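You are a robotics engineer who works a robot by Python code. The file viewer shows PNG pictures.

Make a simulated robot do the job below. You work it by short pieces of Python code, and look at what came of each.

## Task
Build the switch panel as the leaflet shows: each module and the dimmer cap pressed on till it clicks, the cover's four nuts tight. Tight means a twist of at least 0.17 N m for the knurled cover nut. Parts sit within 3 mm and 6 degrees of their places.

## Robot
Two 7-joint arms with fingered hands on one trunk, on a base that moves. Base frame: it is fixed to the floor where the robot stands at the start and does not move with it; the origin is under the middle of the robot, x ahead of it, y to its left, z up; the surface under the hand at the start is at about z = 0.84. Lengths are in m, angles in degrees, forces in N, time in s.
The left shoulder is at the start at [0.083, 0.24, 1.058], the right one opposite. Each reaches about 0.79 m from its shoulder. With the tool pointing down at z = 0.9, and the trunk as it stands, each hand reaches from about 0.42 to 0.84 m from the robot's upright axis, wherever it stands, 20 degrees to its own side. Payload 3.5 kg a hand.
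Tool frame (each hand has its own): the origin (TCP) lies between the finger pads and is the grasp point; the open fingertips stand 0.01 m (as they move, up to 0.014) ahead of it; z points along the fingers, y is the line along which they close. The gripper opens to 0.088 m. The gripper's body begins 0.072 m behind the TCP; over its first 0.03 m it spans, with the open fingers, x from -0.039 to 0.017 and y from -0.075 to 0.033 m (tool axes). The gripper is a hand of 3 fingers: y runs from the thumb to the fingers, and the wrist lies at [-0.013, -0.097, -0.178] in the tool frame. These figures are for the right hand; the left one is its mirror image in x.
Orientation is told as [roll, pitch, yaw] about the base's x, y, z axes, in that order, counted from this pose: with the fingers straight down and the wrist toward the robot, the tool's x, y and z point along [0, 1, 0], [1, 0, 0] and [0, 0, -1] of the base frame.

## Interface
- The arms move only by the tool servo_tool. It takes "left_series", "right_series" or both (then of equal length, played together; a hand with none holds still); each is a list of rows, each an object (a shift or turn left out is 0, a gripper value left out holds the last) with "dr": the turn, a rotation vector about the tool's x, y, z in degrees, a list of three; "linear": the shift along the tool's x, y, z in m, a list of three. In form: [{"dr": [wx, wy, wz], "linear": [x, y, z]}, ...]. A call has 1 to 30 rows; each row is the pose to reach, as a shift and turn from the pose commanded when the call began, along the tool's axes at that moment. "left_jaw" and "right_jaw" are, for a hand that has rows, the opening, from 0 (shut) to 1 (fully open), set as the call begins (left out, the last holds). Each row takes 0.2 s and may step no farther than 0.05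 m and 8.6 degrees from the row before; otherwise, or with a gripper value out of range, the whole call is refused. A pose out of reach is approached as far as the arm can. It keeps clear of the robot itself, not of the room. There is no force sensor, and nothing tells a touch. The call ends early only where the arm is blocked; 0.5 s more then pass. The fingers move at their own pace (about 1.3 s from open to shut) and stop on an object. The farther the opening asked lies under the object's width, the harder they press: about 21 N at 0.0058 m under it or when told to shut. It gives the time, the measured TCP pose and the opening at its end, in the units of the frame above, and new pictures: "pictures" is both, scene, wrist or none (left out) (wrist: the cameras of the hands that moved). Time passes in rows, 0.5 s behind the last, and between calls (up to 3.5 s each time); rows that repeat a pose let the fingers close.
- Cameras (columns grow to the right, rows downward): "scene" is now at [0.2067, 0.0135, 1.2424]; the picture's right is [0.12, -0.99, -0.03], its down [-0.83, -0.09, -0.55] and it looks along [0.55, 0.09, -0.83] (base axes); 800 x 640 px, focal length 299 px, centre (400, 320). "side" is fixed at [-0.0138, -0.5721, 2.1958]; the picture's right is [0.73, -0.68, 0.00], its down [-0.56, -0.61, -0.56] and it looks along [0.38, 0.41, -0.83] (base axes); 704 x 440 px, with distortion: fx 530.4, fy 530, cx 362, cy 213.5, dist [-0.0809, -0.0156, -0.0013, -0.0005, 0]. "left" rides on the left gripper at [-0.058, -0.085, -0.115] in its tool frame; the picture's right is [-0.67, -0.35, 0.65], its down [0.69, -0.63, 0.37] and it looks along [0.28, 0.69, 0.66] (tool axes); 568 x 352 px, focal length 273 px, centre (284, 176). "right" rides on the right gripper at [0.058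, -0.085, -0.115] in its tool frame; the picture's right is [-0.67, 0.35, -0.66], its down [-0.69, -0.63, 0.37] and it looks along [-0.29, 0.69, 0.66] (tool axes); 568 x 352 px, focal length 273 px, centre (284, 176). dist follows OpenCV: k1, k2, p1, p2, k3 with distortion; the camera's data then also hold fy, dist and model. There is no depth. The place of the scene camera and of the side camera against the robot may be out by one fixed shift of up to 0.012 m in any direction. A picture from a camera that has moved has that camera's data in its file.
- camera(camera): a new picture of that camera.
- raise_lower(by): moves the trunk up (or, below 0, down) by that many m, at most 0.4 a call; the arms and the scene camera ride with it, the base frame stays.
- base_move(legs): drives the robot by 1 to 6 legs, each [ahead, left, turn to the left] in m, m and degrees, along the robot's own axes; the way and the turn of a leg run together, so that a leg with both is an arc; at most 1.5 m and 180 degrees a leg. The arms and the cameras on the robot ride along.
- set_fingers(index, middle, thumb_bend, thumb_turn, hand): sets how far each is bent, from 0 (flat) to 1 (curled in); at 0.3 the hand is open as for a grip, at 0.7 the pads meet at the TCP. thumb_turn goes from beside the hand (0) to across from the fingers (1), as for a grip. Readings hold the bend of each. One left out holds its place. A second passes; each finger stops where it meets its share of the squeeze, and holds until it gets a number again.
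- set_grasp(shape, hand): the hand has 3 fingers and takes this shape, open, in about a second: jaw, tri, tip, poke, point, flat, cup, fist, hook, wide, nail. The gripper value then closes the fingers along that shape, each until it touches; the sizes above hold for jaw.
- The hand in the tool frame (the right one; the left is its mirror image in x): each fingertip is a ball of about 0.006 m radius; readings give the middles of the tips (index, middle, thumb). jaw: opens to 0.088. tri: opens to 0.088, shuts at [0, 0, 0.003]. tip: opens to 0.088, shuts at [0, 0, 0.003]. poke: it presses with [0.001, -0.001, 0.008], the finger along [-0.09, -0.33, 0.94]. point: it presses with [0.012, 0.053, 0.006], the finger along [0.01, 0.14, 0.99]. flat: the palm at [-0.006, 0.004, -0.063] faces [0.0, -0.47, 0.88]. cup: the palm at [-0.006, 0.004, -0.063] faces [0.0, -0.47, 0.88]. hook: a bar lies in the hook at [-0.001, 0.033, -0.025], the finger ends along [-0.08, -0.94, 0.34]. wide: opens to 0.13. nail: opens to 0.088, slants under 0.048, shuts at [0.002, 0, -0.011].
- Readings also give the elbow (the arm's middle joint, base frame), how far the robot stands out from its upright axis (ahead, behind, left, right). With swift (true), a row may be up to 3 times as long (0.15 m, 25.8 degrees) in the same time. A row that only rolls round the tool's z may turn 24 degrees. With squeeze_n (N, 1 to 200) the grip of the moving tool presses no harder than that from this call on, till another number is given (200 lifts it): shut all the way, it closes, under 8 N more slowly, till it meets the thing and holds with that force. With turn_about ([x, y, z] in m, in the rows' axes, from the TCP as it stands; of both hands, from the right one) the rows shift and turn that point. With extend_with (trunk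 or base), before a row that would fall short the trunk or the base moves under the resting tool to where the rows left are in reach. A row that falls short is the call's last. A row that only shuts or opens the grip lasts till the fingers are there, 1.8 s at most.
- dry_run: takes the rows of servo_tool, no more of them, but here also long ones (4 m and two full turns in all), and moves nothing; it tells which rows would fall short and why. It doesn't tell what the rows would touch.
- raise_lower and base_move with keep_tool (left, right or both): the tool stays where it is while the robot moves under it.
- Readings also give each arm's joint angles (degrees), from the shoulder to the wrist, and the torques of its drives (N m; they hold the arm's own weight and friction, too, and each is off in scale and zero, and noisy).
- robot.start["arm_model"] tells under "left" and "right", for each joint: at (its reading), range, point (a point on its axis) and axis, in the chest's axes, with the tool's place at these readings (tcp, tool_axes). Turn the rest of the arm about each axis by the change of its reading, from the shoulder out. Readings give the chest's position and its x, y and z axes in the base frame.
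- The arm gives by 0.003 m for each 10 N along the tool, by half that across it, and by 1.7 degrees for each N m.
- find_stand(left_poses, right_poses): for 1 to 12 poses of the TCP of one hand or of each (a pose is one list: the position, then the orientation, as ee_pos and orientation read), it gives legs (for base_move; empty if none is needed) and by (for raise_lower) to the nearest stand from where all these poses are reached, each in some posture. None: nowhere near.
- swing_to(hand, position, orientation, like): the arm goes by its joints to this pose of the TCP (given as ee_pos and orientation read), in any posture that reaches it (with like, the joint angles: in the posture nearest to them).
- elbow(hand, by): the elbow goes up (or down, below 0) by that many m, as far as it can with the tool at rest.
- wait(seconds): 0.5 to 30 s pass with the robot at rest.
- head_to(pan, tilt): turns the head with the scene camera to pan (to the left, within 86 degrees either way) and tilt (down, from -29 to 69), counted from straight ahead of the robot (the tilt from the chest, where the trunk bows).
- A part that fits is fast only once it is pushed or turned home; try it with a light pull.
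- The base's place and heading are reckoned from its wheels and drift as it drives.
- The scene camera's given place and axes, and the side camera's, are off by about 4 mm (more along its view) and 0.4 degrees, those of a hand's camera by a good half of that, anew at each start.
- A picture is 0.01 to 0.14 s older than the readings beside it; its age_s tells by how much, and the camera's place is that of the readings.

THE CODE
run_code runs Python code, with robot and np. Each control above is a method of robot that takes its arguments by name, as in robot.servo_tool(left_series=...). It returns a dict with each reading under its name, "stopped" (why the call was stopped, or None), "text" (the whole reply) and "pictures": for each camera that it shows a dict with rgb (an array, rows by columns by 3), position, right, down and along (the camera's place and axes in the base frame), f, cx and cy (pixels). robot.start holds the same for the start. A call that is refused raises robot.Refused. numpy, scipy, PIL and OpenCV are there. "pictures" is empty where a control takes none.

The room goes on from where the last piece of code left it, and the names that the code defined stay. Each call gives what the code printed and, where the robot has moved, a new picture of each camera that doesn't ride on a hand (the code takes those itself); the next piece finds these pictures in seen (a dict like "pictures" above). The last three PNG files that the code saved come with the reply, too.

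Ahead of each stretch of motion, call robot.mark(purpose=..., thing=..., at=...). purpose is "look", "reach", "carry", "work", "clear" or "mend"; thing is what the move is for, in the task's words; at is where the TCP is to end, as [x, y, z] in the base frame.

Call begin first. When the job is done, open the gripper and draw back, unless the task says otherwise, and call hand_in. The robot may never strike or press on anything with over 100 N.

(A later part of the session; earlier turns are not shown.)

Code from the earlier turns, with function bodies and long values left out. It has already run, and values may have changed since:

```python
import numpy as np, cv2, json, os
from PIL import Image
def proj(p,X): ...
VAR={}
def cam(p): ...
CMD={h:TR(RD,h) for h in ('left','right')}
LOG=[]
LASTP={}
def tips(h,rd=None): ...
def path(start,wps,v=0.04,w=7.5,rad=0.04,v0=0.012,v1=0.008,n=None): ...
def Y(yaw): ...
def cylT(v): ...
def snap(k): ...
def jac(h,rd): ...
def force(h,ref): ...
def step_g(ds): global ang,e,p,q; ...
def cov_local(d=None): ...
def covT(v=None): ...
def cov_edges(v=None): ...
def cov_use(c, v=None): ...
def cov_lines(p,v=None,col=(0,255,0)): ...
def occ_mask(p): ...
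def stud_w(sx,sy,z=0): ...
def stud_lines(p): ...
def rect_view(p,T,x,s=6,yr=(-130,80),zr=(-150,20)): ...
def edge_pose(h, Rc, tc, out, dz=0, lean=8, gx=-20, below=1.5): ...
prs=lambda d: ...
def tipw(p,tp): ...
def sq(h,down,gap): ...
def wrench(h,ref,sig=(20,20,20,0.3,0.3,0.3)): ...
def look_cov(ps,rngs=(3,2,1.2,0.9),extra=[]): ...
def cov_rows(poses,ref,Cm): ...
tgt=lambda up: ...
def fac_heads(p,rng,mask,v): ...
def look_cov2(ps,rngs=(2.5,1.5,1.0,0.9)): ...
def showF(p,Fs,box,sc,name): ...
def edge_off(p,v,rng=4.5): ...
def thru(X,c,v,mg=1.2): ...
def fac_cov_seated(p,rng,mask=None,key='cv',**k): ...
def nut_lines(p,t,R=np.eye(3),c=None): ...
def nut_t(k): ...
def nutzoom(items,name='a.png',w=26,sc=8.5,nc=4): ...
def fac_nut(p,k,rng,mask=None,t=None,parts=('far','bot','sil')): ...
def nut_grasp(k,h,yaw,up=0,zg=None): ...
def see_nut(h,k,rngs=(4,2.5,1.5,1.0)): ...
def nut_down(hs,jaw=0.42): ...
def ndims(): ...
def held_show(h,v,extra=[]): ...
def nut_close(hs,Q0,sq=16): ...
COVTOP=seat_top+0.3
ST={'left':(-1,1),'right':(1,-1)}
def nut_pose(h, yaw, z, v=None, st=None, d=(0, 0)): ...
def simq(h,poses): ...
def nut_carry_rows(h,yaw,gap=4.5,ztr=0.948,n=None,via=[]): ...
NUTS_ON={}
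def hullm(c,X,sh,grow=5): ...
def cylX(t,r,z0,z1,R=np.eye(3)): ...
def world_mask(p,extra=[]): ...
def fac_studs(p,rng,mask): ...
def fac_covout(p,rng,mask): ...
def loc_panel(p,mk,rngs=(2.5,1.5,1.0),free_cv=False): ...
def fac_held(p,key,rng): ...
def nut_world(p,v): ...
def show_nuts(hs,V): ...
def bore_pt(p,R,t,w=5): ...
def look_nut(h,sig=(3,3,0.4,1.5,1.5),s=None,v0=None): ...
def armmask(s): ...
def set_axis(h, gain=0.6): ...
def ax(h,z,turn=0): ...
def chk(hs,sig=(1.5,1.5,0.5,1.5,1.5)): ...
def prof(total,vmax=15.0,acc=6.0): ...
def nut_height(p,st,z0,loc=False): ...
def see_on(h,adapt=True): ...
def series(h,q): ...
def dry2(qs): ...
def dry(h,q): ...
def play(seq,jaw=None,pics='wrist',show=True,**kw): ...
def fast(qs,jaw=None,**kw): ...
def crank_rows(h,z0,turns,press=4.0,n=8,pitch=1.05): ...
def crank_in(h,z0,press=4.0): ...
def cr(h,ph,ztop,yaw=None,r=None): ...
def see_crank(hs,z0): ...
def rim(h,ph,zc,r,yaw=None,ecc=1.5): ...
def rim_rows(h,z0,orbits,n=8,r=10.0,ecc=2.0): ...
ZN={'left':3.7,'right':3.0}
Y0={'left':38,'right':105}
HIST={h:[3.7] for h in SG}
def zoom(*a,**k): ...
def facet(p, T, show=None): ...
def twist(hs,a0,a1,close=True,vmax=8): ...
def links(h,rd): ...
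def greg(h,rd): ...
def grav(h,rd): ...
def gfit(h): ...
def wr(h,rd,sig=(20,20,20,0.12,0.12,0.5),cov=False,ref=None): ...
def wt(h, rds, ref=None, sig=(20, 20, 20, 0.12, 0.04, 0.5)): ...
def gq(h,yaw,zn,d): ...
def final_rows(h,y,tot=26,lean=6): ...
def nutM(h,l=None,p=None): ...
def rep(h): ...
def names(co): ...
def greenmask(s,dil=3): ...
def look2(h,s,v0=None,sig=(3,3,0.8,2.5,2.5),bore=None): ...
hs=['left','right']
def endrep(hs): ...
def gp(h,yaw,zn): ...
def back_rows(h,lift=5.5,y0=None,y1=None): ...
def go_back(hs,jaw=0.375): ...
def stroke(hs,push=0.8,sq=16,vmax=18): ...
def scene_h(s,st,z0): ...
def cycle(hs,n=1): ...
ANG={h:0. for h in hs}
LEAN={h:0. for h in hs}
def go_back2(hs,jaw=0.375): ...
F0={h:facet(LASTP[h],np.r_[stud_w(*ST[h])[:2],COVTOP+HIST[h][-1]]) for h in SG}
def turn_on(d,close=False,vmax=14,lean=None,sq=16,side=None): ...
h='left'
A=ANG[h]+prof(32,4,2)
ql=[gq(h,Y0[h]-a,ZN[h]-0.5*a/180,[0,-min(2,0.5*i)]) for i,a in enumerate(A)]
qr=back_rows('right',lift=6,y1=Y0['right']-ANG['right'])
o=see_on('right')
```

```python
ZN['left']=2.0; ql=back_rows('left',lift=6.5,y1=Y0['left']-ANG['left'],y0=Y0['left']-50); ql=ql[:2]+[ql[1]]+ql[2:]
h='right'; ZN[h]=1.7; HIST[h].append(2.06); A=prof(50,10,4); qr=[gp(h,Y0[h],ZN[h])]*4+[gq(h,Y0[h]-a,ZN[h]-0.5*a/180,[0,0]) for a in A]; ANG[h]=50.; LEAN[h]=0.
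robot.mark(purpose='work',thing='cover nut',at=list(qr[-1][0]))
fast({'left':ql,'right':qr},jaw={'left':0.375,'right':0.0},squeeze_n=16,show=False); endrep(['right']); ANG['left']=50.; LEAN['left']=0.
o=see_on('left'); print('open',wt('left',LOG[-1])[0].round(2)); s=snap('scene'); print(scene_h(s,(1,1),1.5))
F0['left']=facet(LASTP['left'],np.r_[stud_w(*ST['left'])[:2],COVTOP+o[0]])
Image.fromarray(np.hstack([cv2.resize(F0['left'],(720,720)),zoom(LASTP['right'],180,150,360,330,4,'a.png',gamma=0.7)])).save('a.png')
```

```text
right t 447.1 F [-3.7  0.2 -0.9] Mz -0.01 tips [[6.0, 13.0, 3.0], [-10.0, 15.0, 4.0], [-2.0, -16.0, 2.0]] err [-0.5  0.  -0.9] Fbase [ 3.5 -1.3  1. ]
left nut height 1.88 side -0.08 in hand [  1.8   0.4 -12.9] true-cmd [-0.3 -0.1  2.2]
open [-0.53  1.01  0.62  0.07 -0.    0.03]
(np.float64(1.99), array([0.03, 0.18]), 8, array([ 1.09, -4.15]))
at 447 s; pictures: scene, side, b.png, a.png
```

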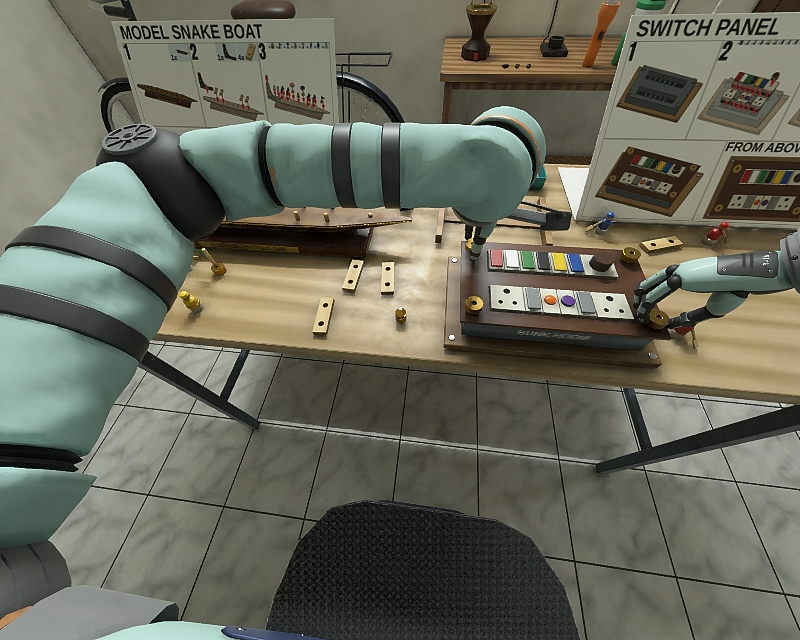

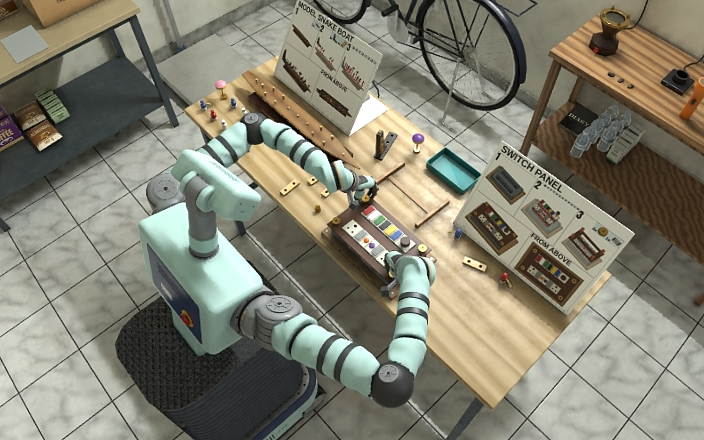

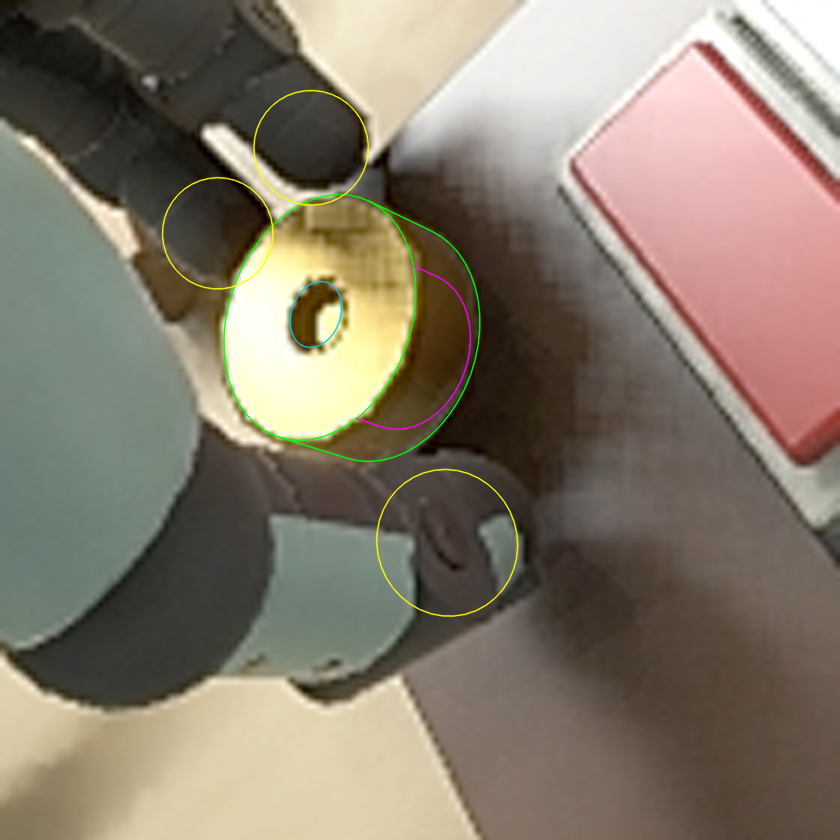

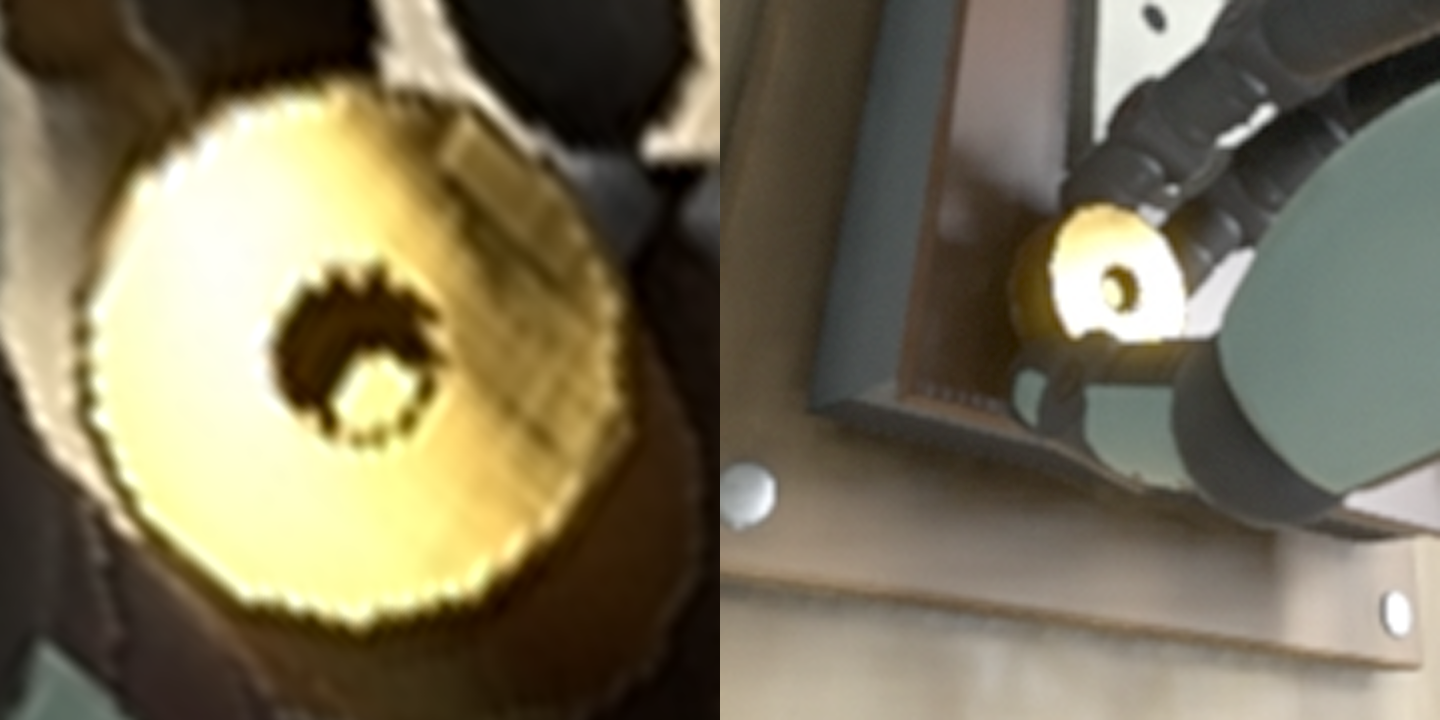

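```python
h='left'; ZN[h]=1.8; A=ANG[h]+prof(34,6,3); ql=[CMD[h]]*4+[gq(h,Y0[h]-a,ZN[h]-0.3,[0,-min(3,1.0*(i+1))]) for i,a in enumerate(A)]; ANG[h]=A[-1]; LEAN[h]=3
h='right'; A=ANG[h]+prof(45,5,2); qr=[gq(h,Y0[h]-a,ZN[h]-0.5*a/180,[0,-min(2,0.5*(i+1))]) for i,a in enumerate(A)]; ANG[h]=A[-1]; LEAN[h]=2
robot.mark(purpose='work',thing='cover nut',at=list(ql[-1][0]))
fast({'left':ql,'right':qr},jaw={'left':0.0,'right':0.0},squeeze_n=16,show=False); endrep(hs); print(ANG)
Image.fromarray(np.hstack([zoom(LASTP[h],x0,150,x0+180,330,4,'b.png',gamma=0.7) for h,x0 in (('left',210),('right',180))])).save('b.png')
```

```text
left t 449.8 F [-1.9 -7.6 -0.6] Mz 0.23 tips [[-6.0, 17.0, 4.0], [12.0, 15.0, 2.0], [-6.0, -12.0, 2.0]] err [ 3.  -0.   1.6] Fbase [-7.3  2.8  0.6]
   right t 449.8 F [-0.3 -4.  -1.4] Mz 0.16 tips [[5.0, 15.0, 3.0], [-9.0, 13.0, 4.0], [-3.0, -14.0, 2.0]] err [ 1.1 -0.3 -1.1] Fbase [-3.6 -1.7  1.4]
{'left': np.float64(84.0), 'right': np.float64(95.0)}
at 450 s; pictures: scene, side, b.png
```

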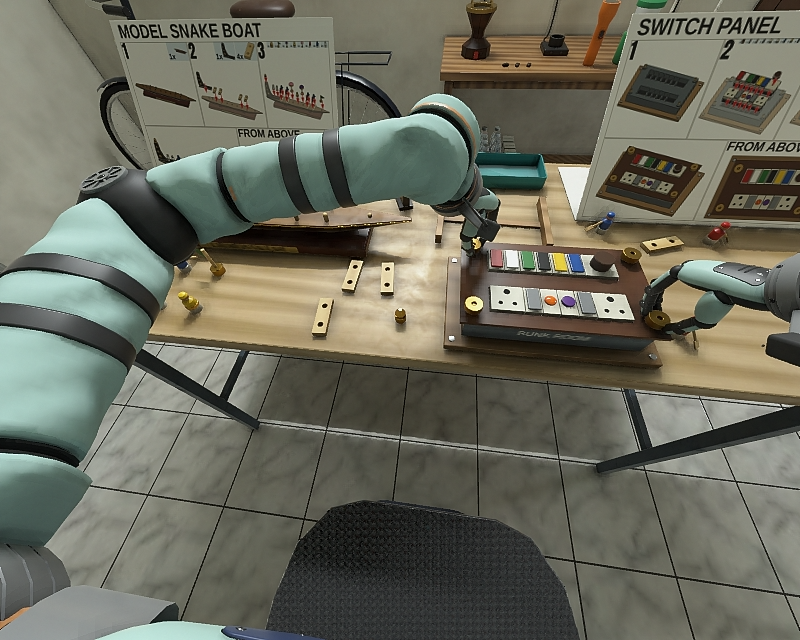

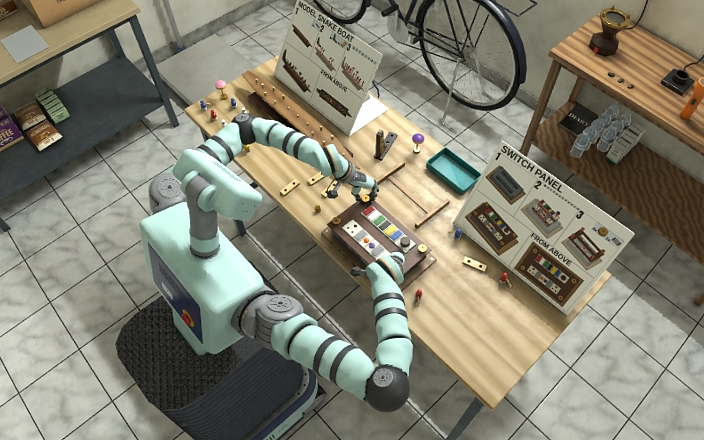

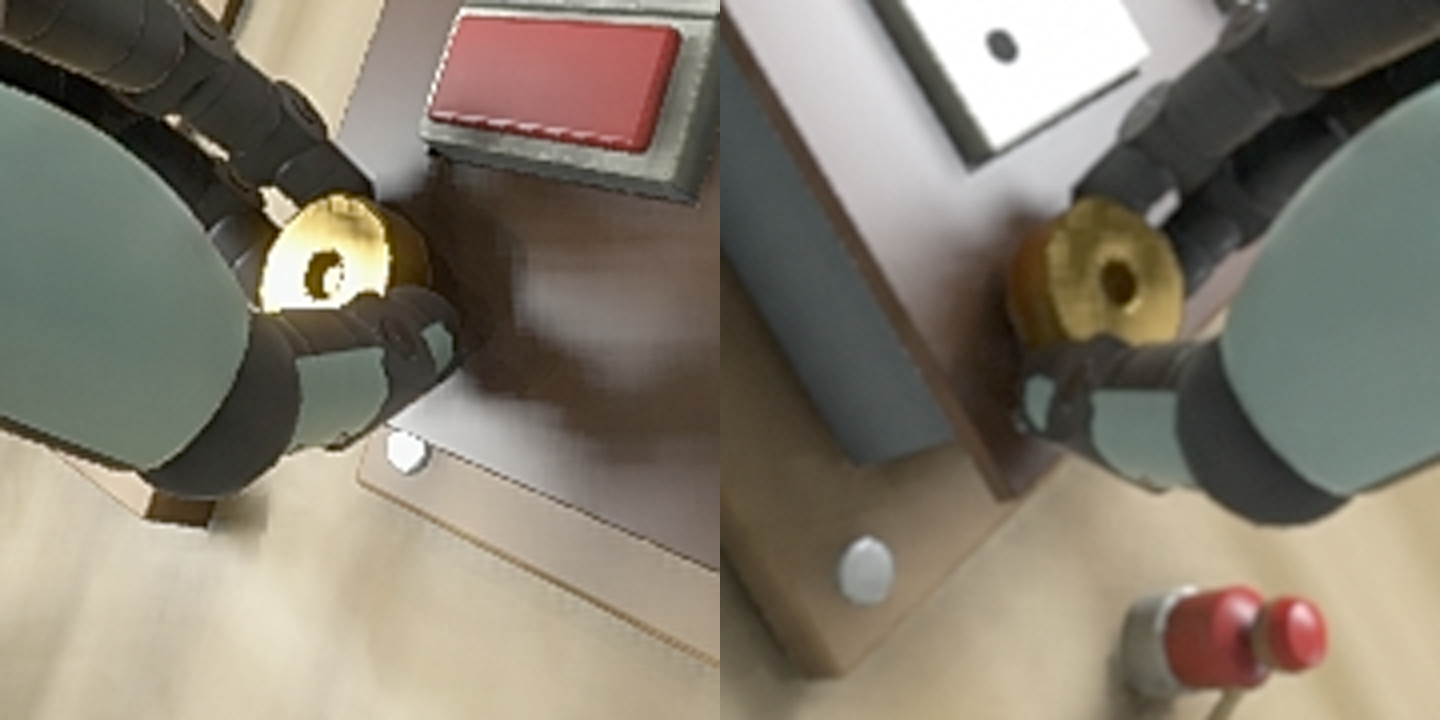

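```python
def lean_twist(d,lean,n=6,sq=16):
    qs={}
    for h in d:
        f=np.sin(np.linspace(0,np.pi/2,n+1)[1:])**2; A=ANG[h]+d[h]*f; Ls=LEAN[h]+(lean[h]-LEAN[h])*np.minimum(1,np.arange(1,n+1)/3)
        qs[h]=[gq(h,Y0[h]-a,1.45,[0,-l]) for a,l in zip(A,Ls)]; ANG[h]=A[-1]; LEAN[h]=Ls[-1]
    robot.mark(purpose='work',thing='cover nut',at=list(qs[h][-1][0]))
    fast(qs,squeeze_n=sq,show=False); endrep(list(d)); print(ANG)
    Image.fromarray(np.hstack([zoom(LASTP[h],x0,150,x0+180,330,4,'b.png',gamma=0.7) for h,x0 in (('left',210),('right',180)) if h in d])).save('b.png')
lean_twist({'left':12,'right':24},{'left':7,'right':5.5})
```

```text
left t 451.5 F [-11.4 -11.2   0.7] Mz 0.04 tips [[-5.0, 22.0, 4.0], [12.0, 15.0, 2.0], [4.0, -7.0, -0.0]] err [6.6 0.5 1.4] Fbase [-16.    0.6  -0.8]
   right t 451.5 F [ 2.1 -5.2  1.3] Mz 0.24 tips [[5.0, 15.0, 3.0], [-9.0, 15.0, 4.0], [-3.0, -14.0, 2.0]] err [ 3.4 -1.4 -1.1] Fbase [-5.1  2.3 -1.3]
{'left': np.float64(96.0), 'right': np.float64(119.0)}
at 451 s; pictures: scene, side, b.png
```

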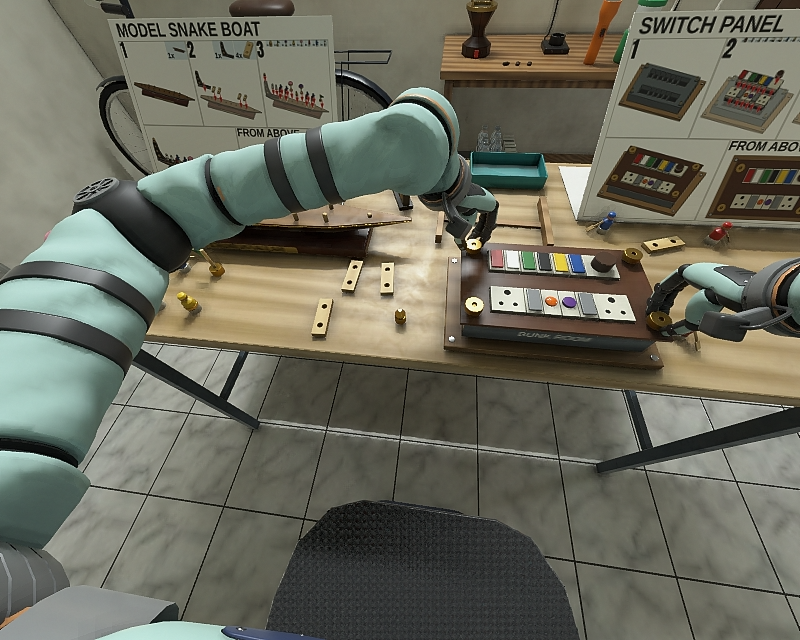

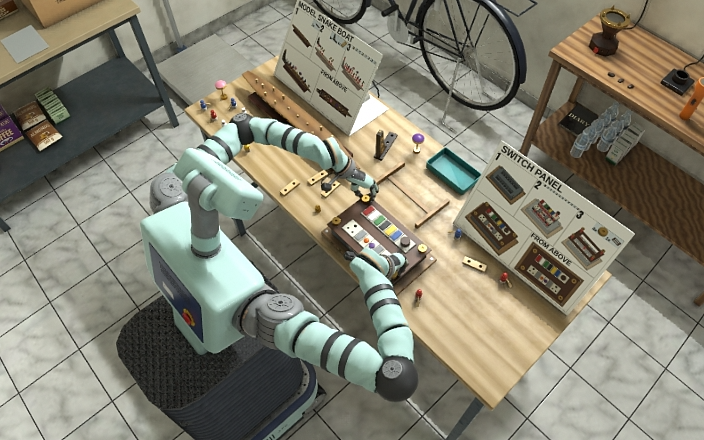

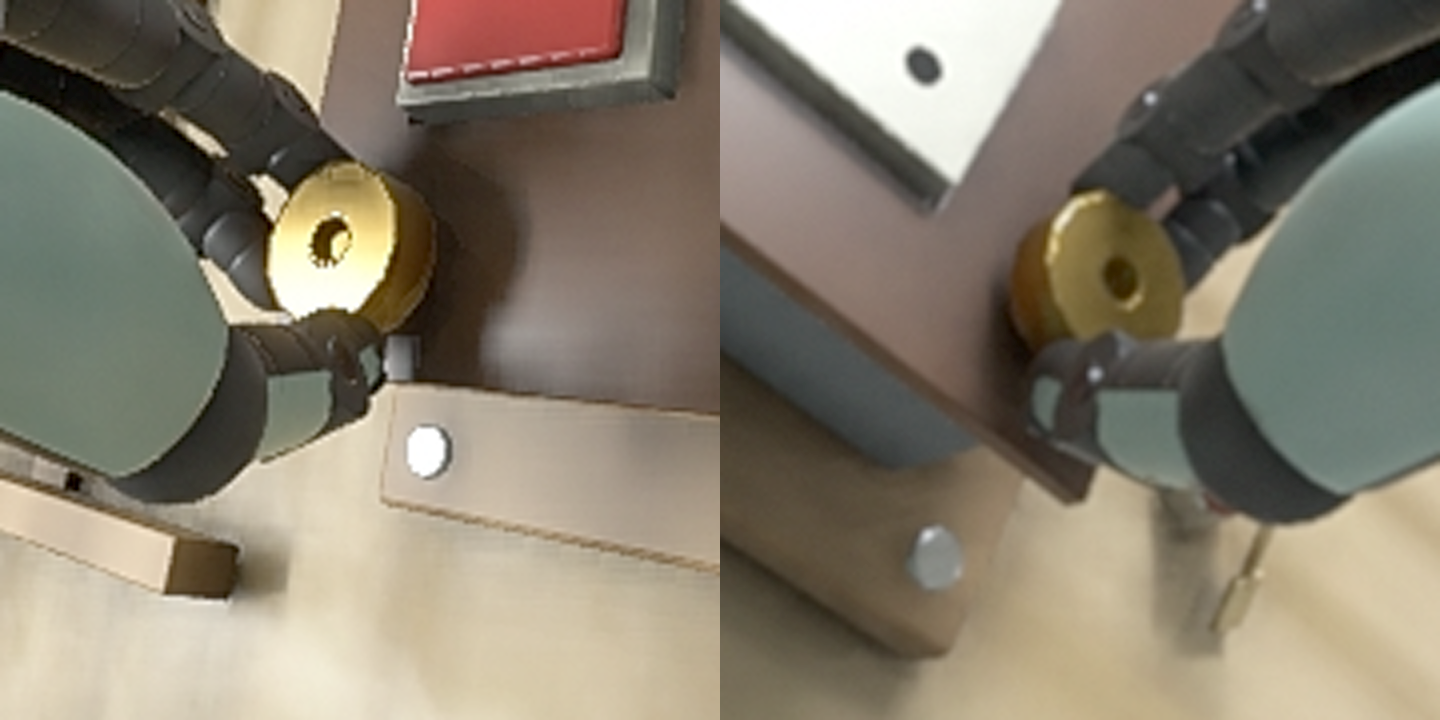

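```python
h='left'; y=Y0[h]-ANG[h]; a=gq(h,y,3.5,[0,-3]); b=gq(h,y,8,[0,0]); ENDL=(np.array([0.54,0.27,1.01]),Y(-45))
ql=[a,b]+path(b,[(np.r_[b[0][:2],0.975],b[1]),ENDL],v=0.04,w=8,rad=0.03,v0=0.012,v1=0.008)
h='right'; A=ANG[h]+prof(20,3,1.5); qr=[gq(h,Y0[h]-x,1.45,[0,-LEAN[h]]) for x in A]; ANG[h]=A[-1]
robot.mark(purpose='work',thing='cover nut',at=list(qr[-1][0]))
fast({'left':ql,'right':qr},jaw={'left':0.42},show=False); endrep(['right']); NUTS_ON[(1,1)]=COVTOP+1.9
zoom(LASTP['right'],180,150,360,330,4,'b.png',gamma=0.7)
Image.fromarray(LASTP['left']['rgb']).resize((1136,704),Image.LANCZOS).save('a.png')
```

```text
right t 454.8 F [-13.4 -10.9  -0.5] Mz -0.05 tips [[5.0, 11.0, 3.0], [-9.0, 16.0, 4.0], [5.0, -9.0, 1.0]] err [ 5.9  3.7 -0.2] Fbase [-15.3  -8.    0.4]
at 455 s; pictures: scene, side, b.png, a.png
```

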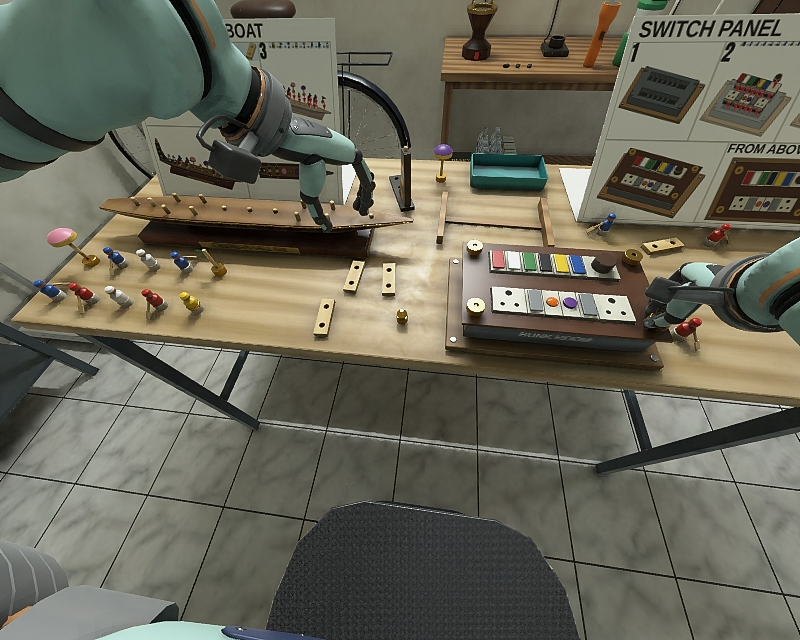

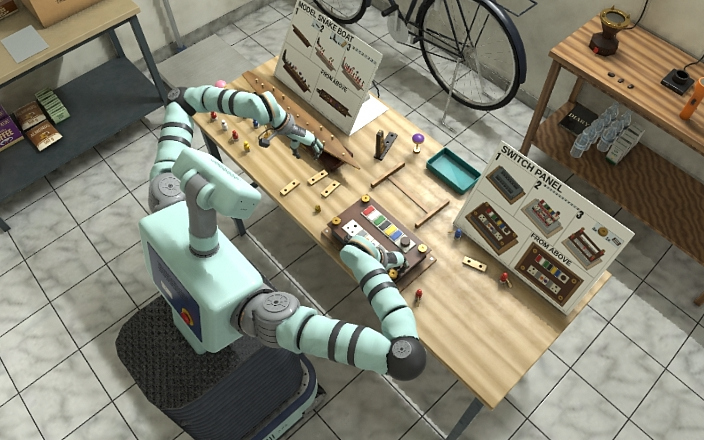

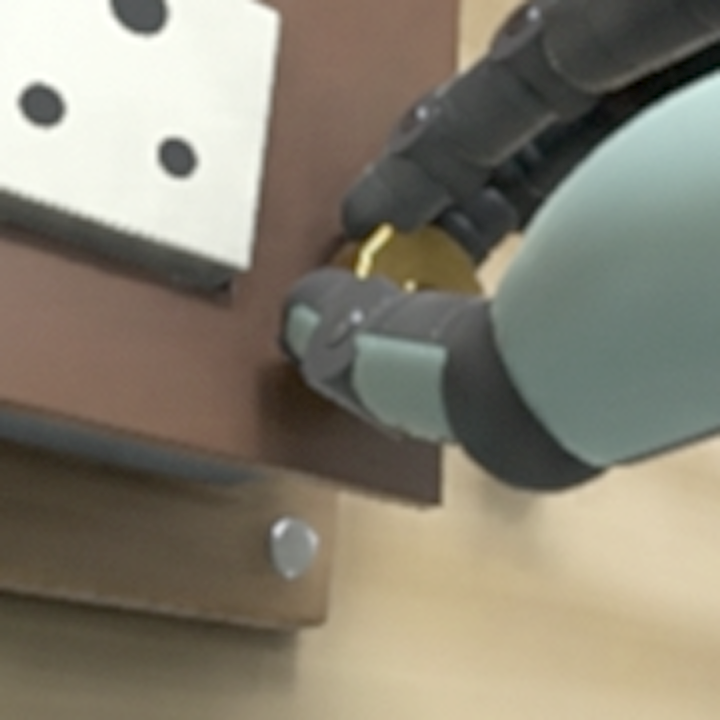

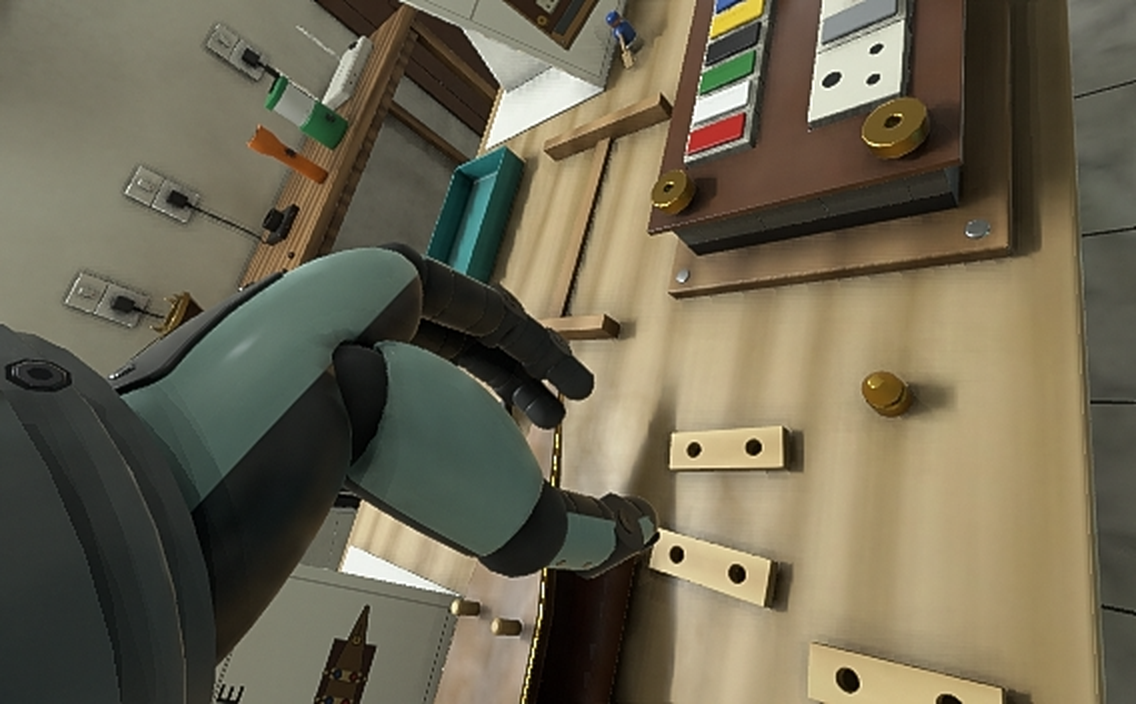

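```python
h='right'; ZN[h]=1.5; qr=back_rows(h,lift=5,y1=Y0[h]-ANG[h],y0=Y0[h]-75)
robot.mark(purpose='work',thing='cover nut',at=list(qr[-1][0]))
fast({h:qr},jaw={h:0.375},show=False); ANG[h]=75.; LEAN[h]=0.
o=see_on(h); W0=wt(h,LOG[-1])[0]; print('open',W0.round(2))
F0[h]=facet(LASTP[h],np.r_[stud_w(*ST[h])[:2],COVTOP+o[0]]); Image.fromarray(cv2.resize(F0[h],(720,720))).save('a.png')
```

```text
right nut height 1.7 side 0.1 in hand [  1.5  -1.1 -12.7] true-cmd [ 0.3 -0.7 -0.9]
open [-0.05 -0.45 -0.57  0.   -0.    0.02]
at 457 s; pictures: scene, side, b.png, a.png
```

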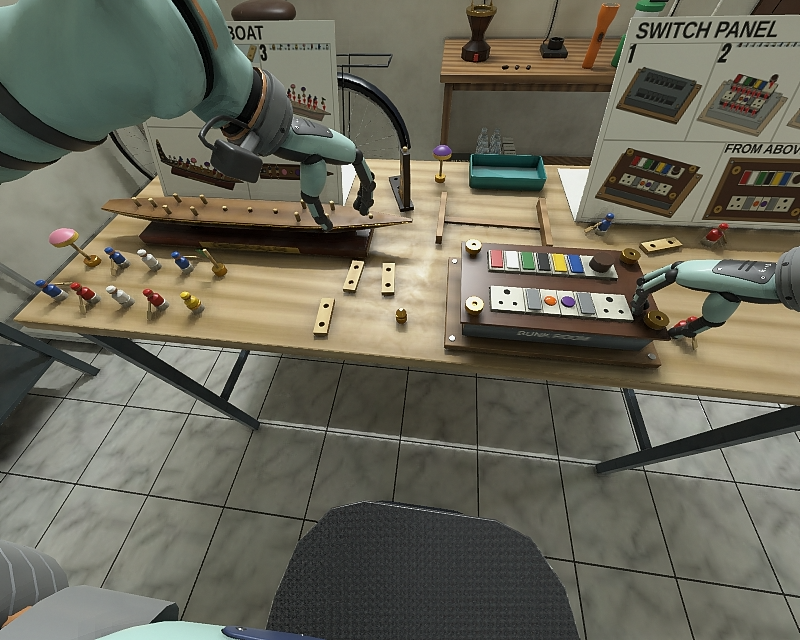

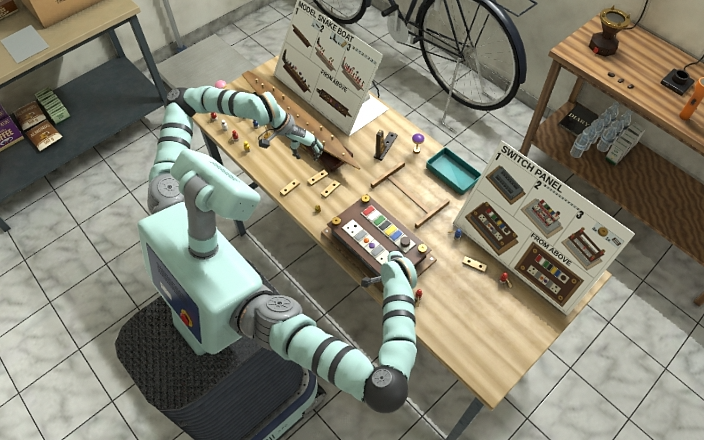

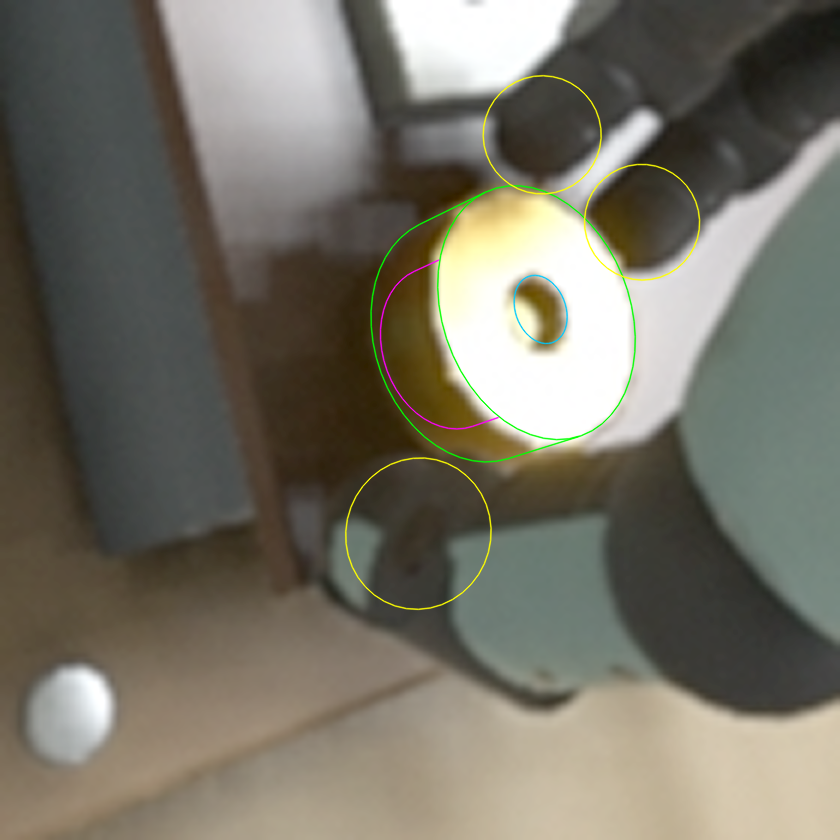

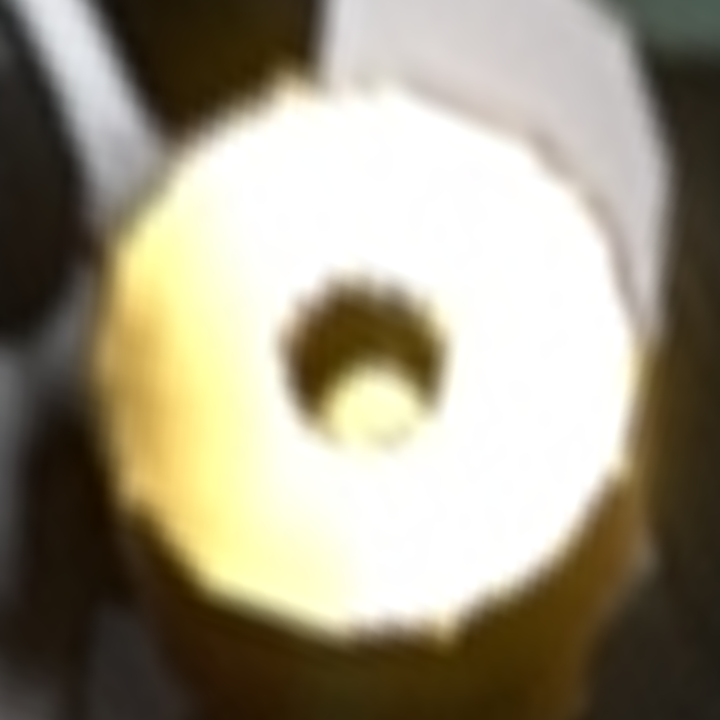

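```python
h='right'; A=ANG[h]+prof(28,6,3); qr=[CMD[h]]+[gq(h,Y0[h]-x,1.45,[-0.5*min(1,i/3),-min(2,0.7*(i+1))]) for i,x in enumerate(A)]; ANG[h]=A[-1]; LEAN[h]=2
robot.mark(purpose='work',thing='cover nut',at=list(qr[-1][0]))
fast({h:qr},jaw={h:0.0},squeeze_n=16,show=False); endrep([h])
F1=facet(LASTP[h],np.r_[stud_w(*ST[h])[:2],COVTOP+1.7]); Image.fromarray(np.hstack([F0[h],F1])).save('a.png')
zoom(LASTP[h],180,150,360,330,4,'b.png',gamma=0.7);
```

```text
right t 459.9 F [-7.  -3.9 -2.5] Mz 0.15 tips [[4.0, 13.0, 3.0], [-9.0, 16.0, 4.0], [-5.0, -14.0, 2.0]] err [0.5 3.6 0.1] Fbase [-2.2 -7.7  2.5]
at 460 s; pictures: scene, side, a.png, b.png
```

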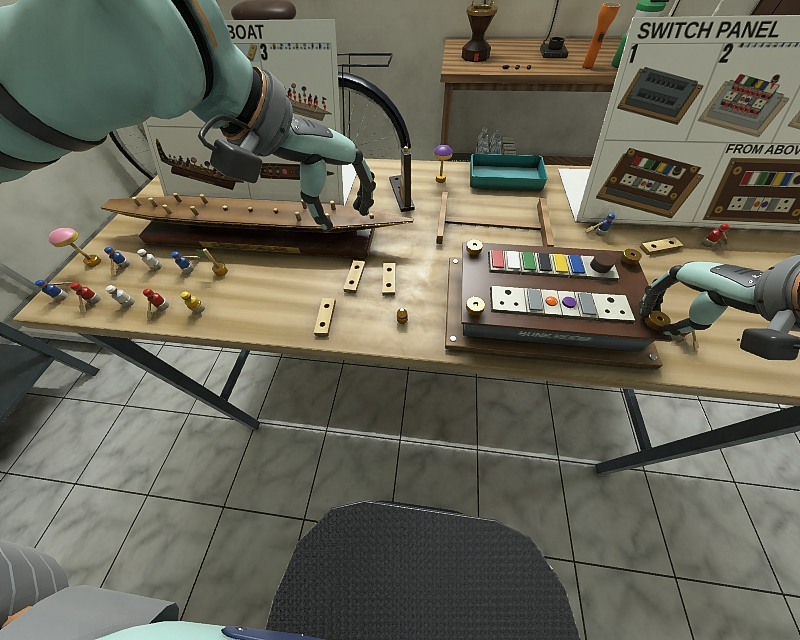

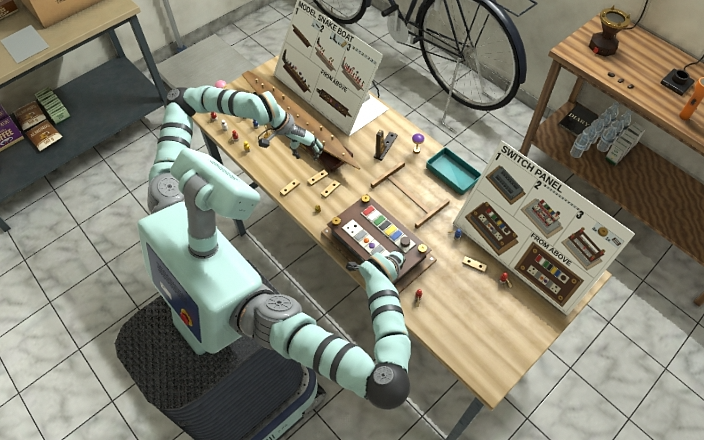

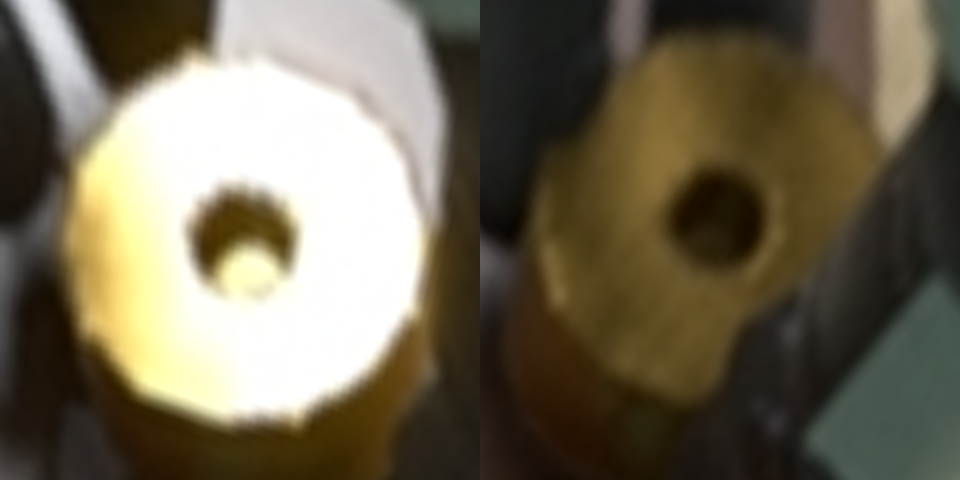

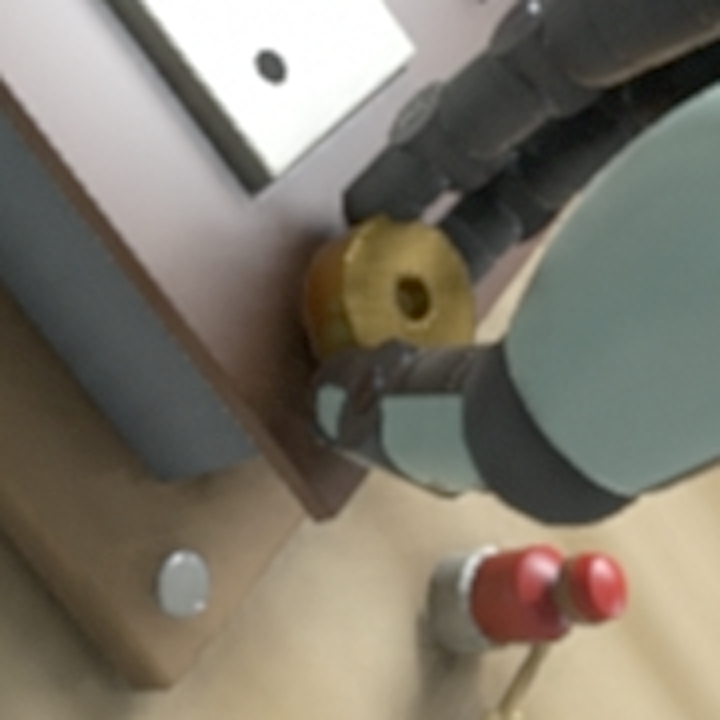

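```python
h='right'; A=ANG[h]+prof(10,4,2); qr=[gq(h,Y0[h]-x,1.45,[-0.5,-2.5]) for i,x in enumerate(A)]; ANG[h]=A[-1]; LEAN[h]=2.5
fast({h:qr},show=False); endrep([h])
F1=facet(LASTP[h],np.r_[stud_w(*ST[h])[:2],COVTOP+1.7]); Image.fromarray(np.hstack([F0[h],F1])).save('a.png')
zoom(LASTP[h],180,150,360,330,4,'b.png',gamma=0.7);
```

```text
right t 461.2 F [-14.7  -8.8  -4.2] Mz 0.04 tips [[6.0, 8.0, 2.0], [-10.0, 15.0, 4.0], [9.0, -3.0, -0.0]] err [3.5 6.9 0.8] Fbase [ -8.  -15.2   4.1]
at 461 s; pictures: scene, side, a.png, b.png
```

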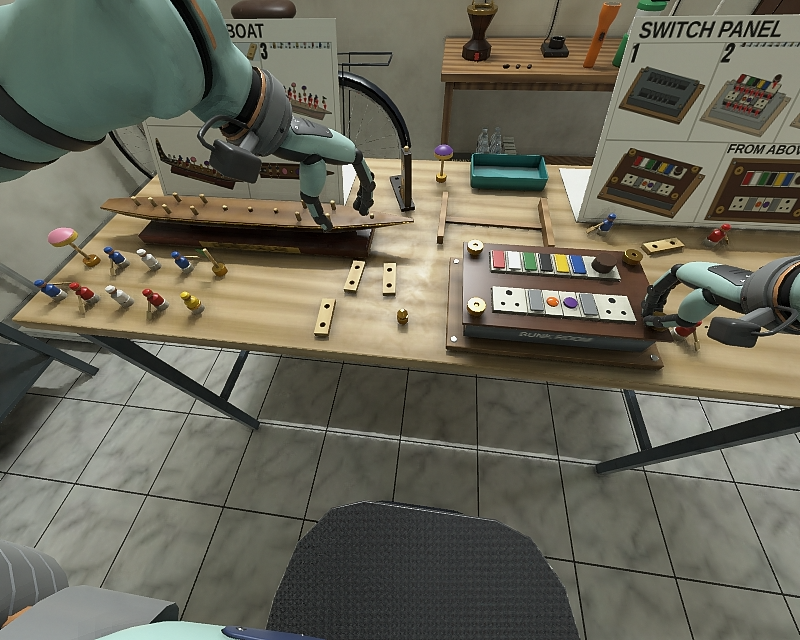

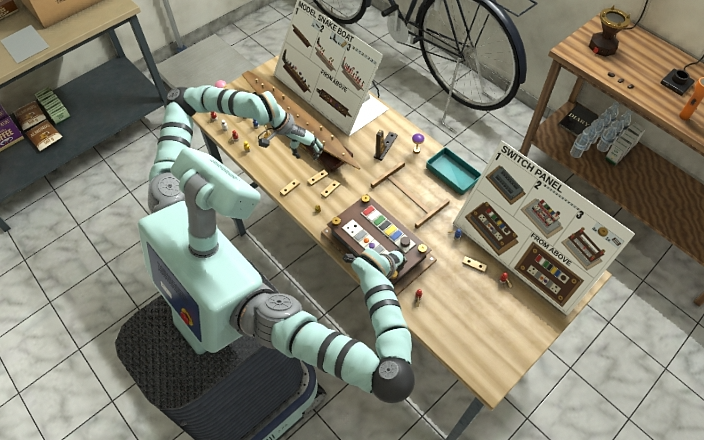

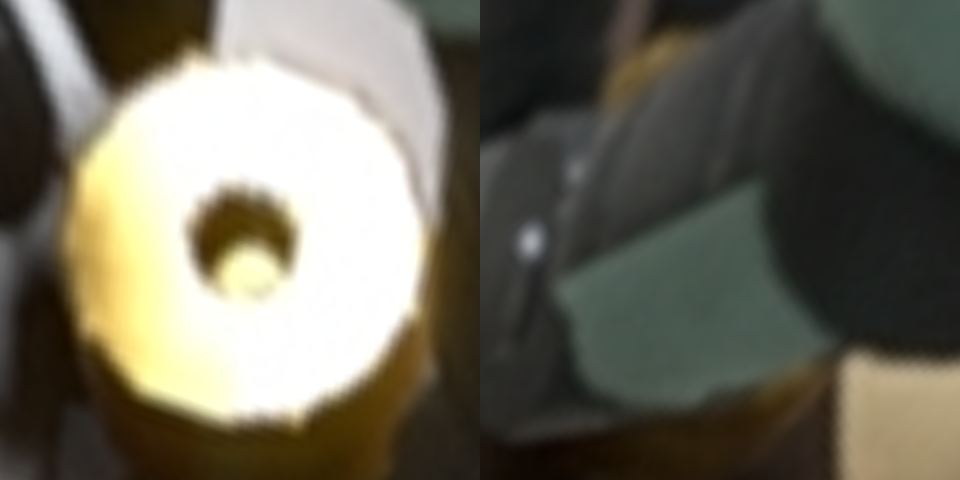

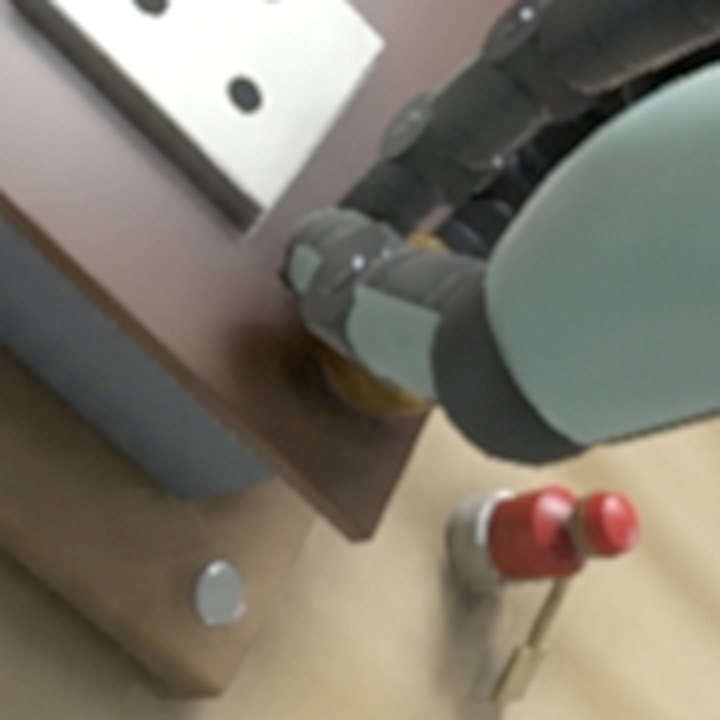

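```python
h='right'; ZN[h]=1.5; qr=back_rows(h,lift=5,y1=Y0[h]-ANG[h],y0=Y0[h]-92); qr=qr[:2]+[qr[1]]+qr[2:]
robot.mark(purpose='work',thing='cover nut',at=list(qr[-1][0]))
fast({h:qr},jaw={h:0.375},show=False); ANG[h]=92.; LEAN[h]=0.
o=see_on(h); W0=wt(h,LOG[-1])[0]; print('open',W0.round(2),tips(h).round(0).tolist())
def phase(p,T,n=14):
    # facet phase of the nut's outline (degrees, counter-clockwise from base x), from the gradient along radii of the top face
    c=cam(p); th=np.radians(np.arange(0,360,3)); rr=np.arange(10.2,13.4,0.05)
    X=np.stack([np.cos(th)[:,None]*rr,np.sin(th)[:,None]*rr,0*th[:,None]*rr+13.6],-1)+T
    u=proj(c,X.reshape(-1,3)/1000).reshape(len(th),len(rr),2).astype(np.float32)
    im=cv2.remap(np.ascontiguousarray(p['rgb']).astype(np.float32),u[...,0]-0.5,u[...,1]-0.5,cv2.INTER_CUBIC)
    g=np.linalg.norm(cv2.GaussianBlur(np.gradient(im,axis=1),(9,1),2),axis=2); w=np.clip(g-0.5*g.max(1,keepdims=True),0,None); r=(w*rr).sum(1)/w.sum(1)
    from scipy.ndimage import uniform_filter1d
    d=np.clip(r-uniform_filter1d(r,9,mode='wrap'),-0.25,0.25)
    return {k:(round(np.degrees(-np.angle((d*np.exp(-1j*k*th)).sum()))/k,1),round(abs((d*np.exp(-1j*k*th)).mean())*2,3)) for k in(12,14,16)}
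PA=LASTP[h]; TA=np.r_[stud_w(*ST[h])[:2]+VAR['nxy'],COVTOP+o[0]]; print(phase(PA,TA))
F2=facet(PA,TA); Image.fromarray(np.hstack([F0[h],F2])).save('a.png')
```

```text
right nut height 1.86 side 0.13 in hand [  1.5  -0.3 -12.4] true-cmd [ 0.2 -1.2 -1. ]
open [-0.32 -0.82 -0.87 -0.   -0.02  0.04] [[5.0, 23.0, 3.0], [-9.0, 23.0, 3.0], [0.0, -22.0, 2.0]]
{12: (np.float64(-7.1), np.float64(0.014)), 14: (np.float64(-11.0), np.float64(0.11)), 16: (np.float64(-4.5), np.float64(0.053))}
at 463 s; pictures: scene, side, b.png, a.png
```

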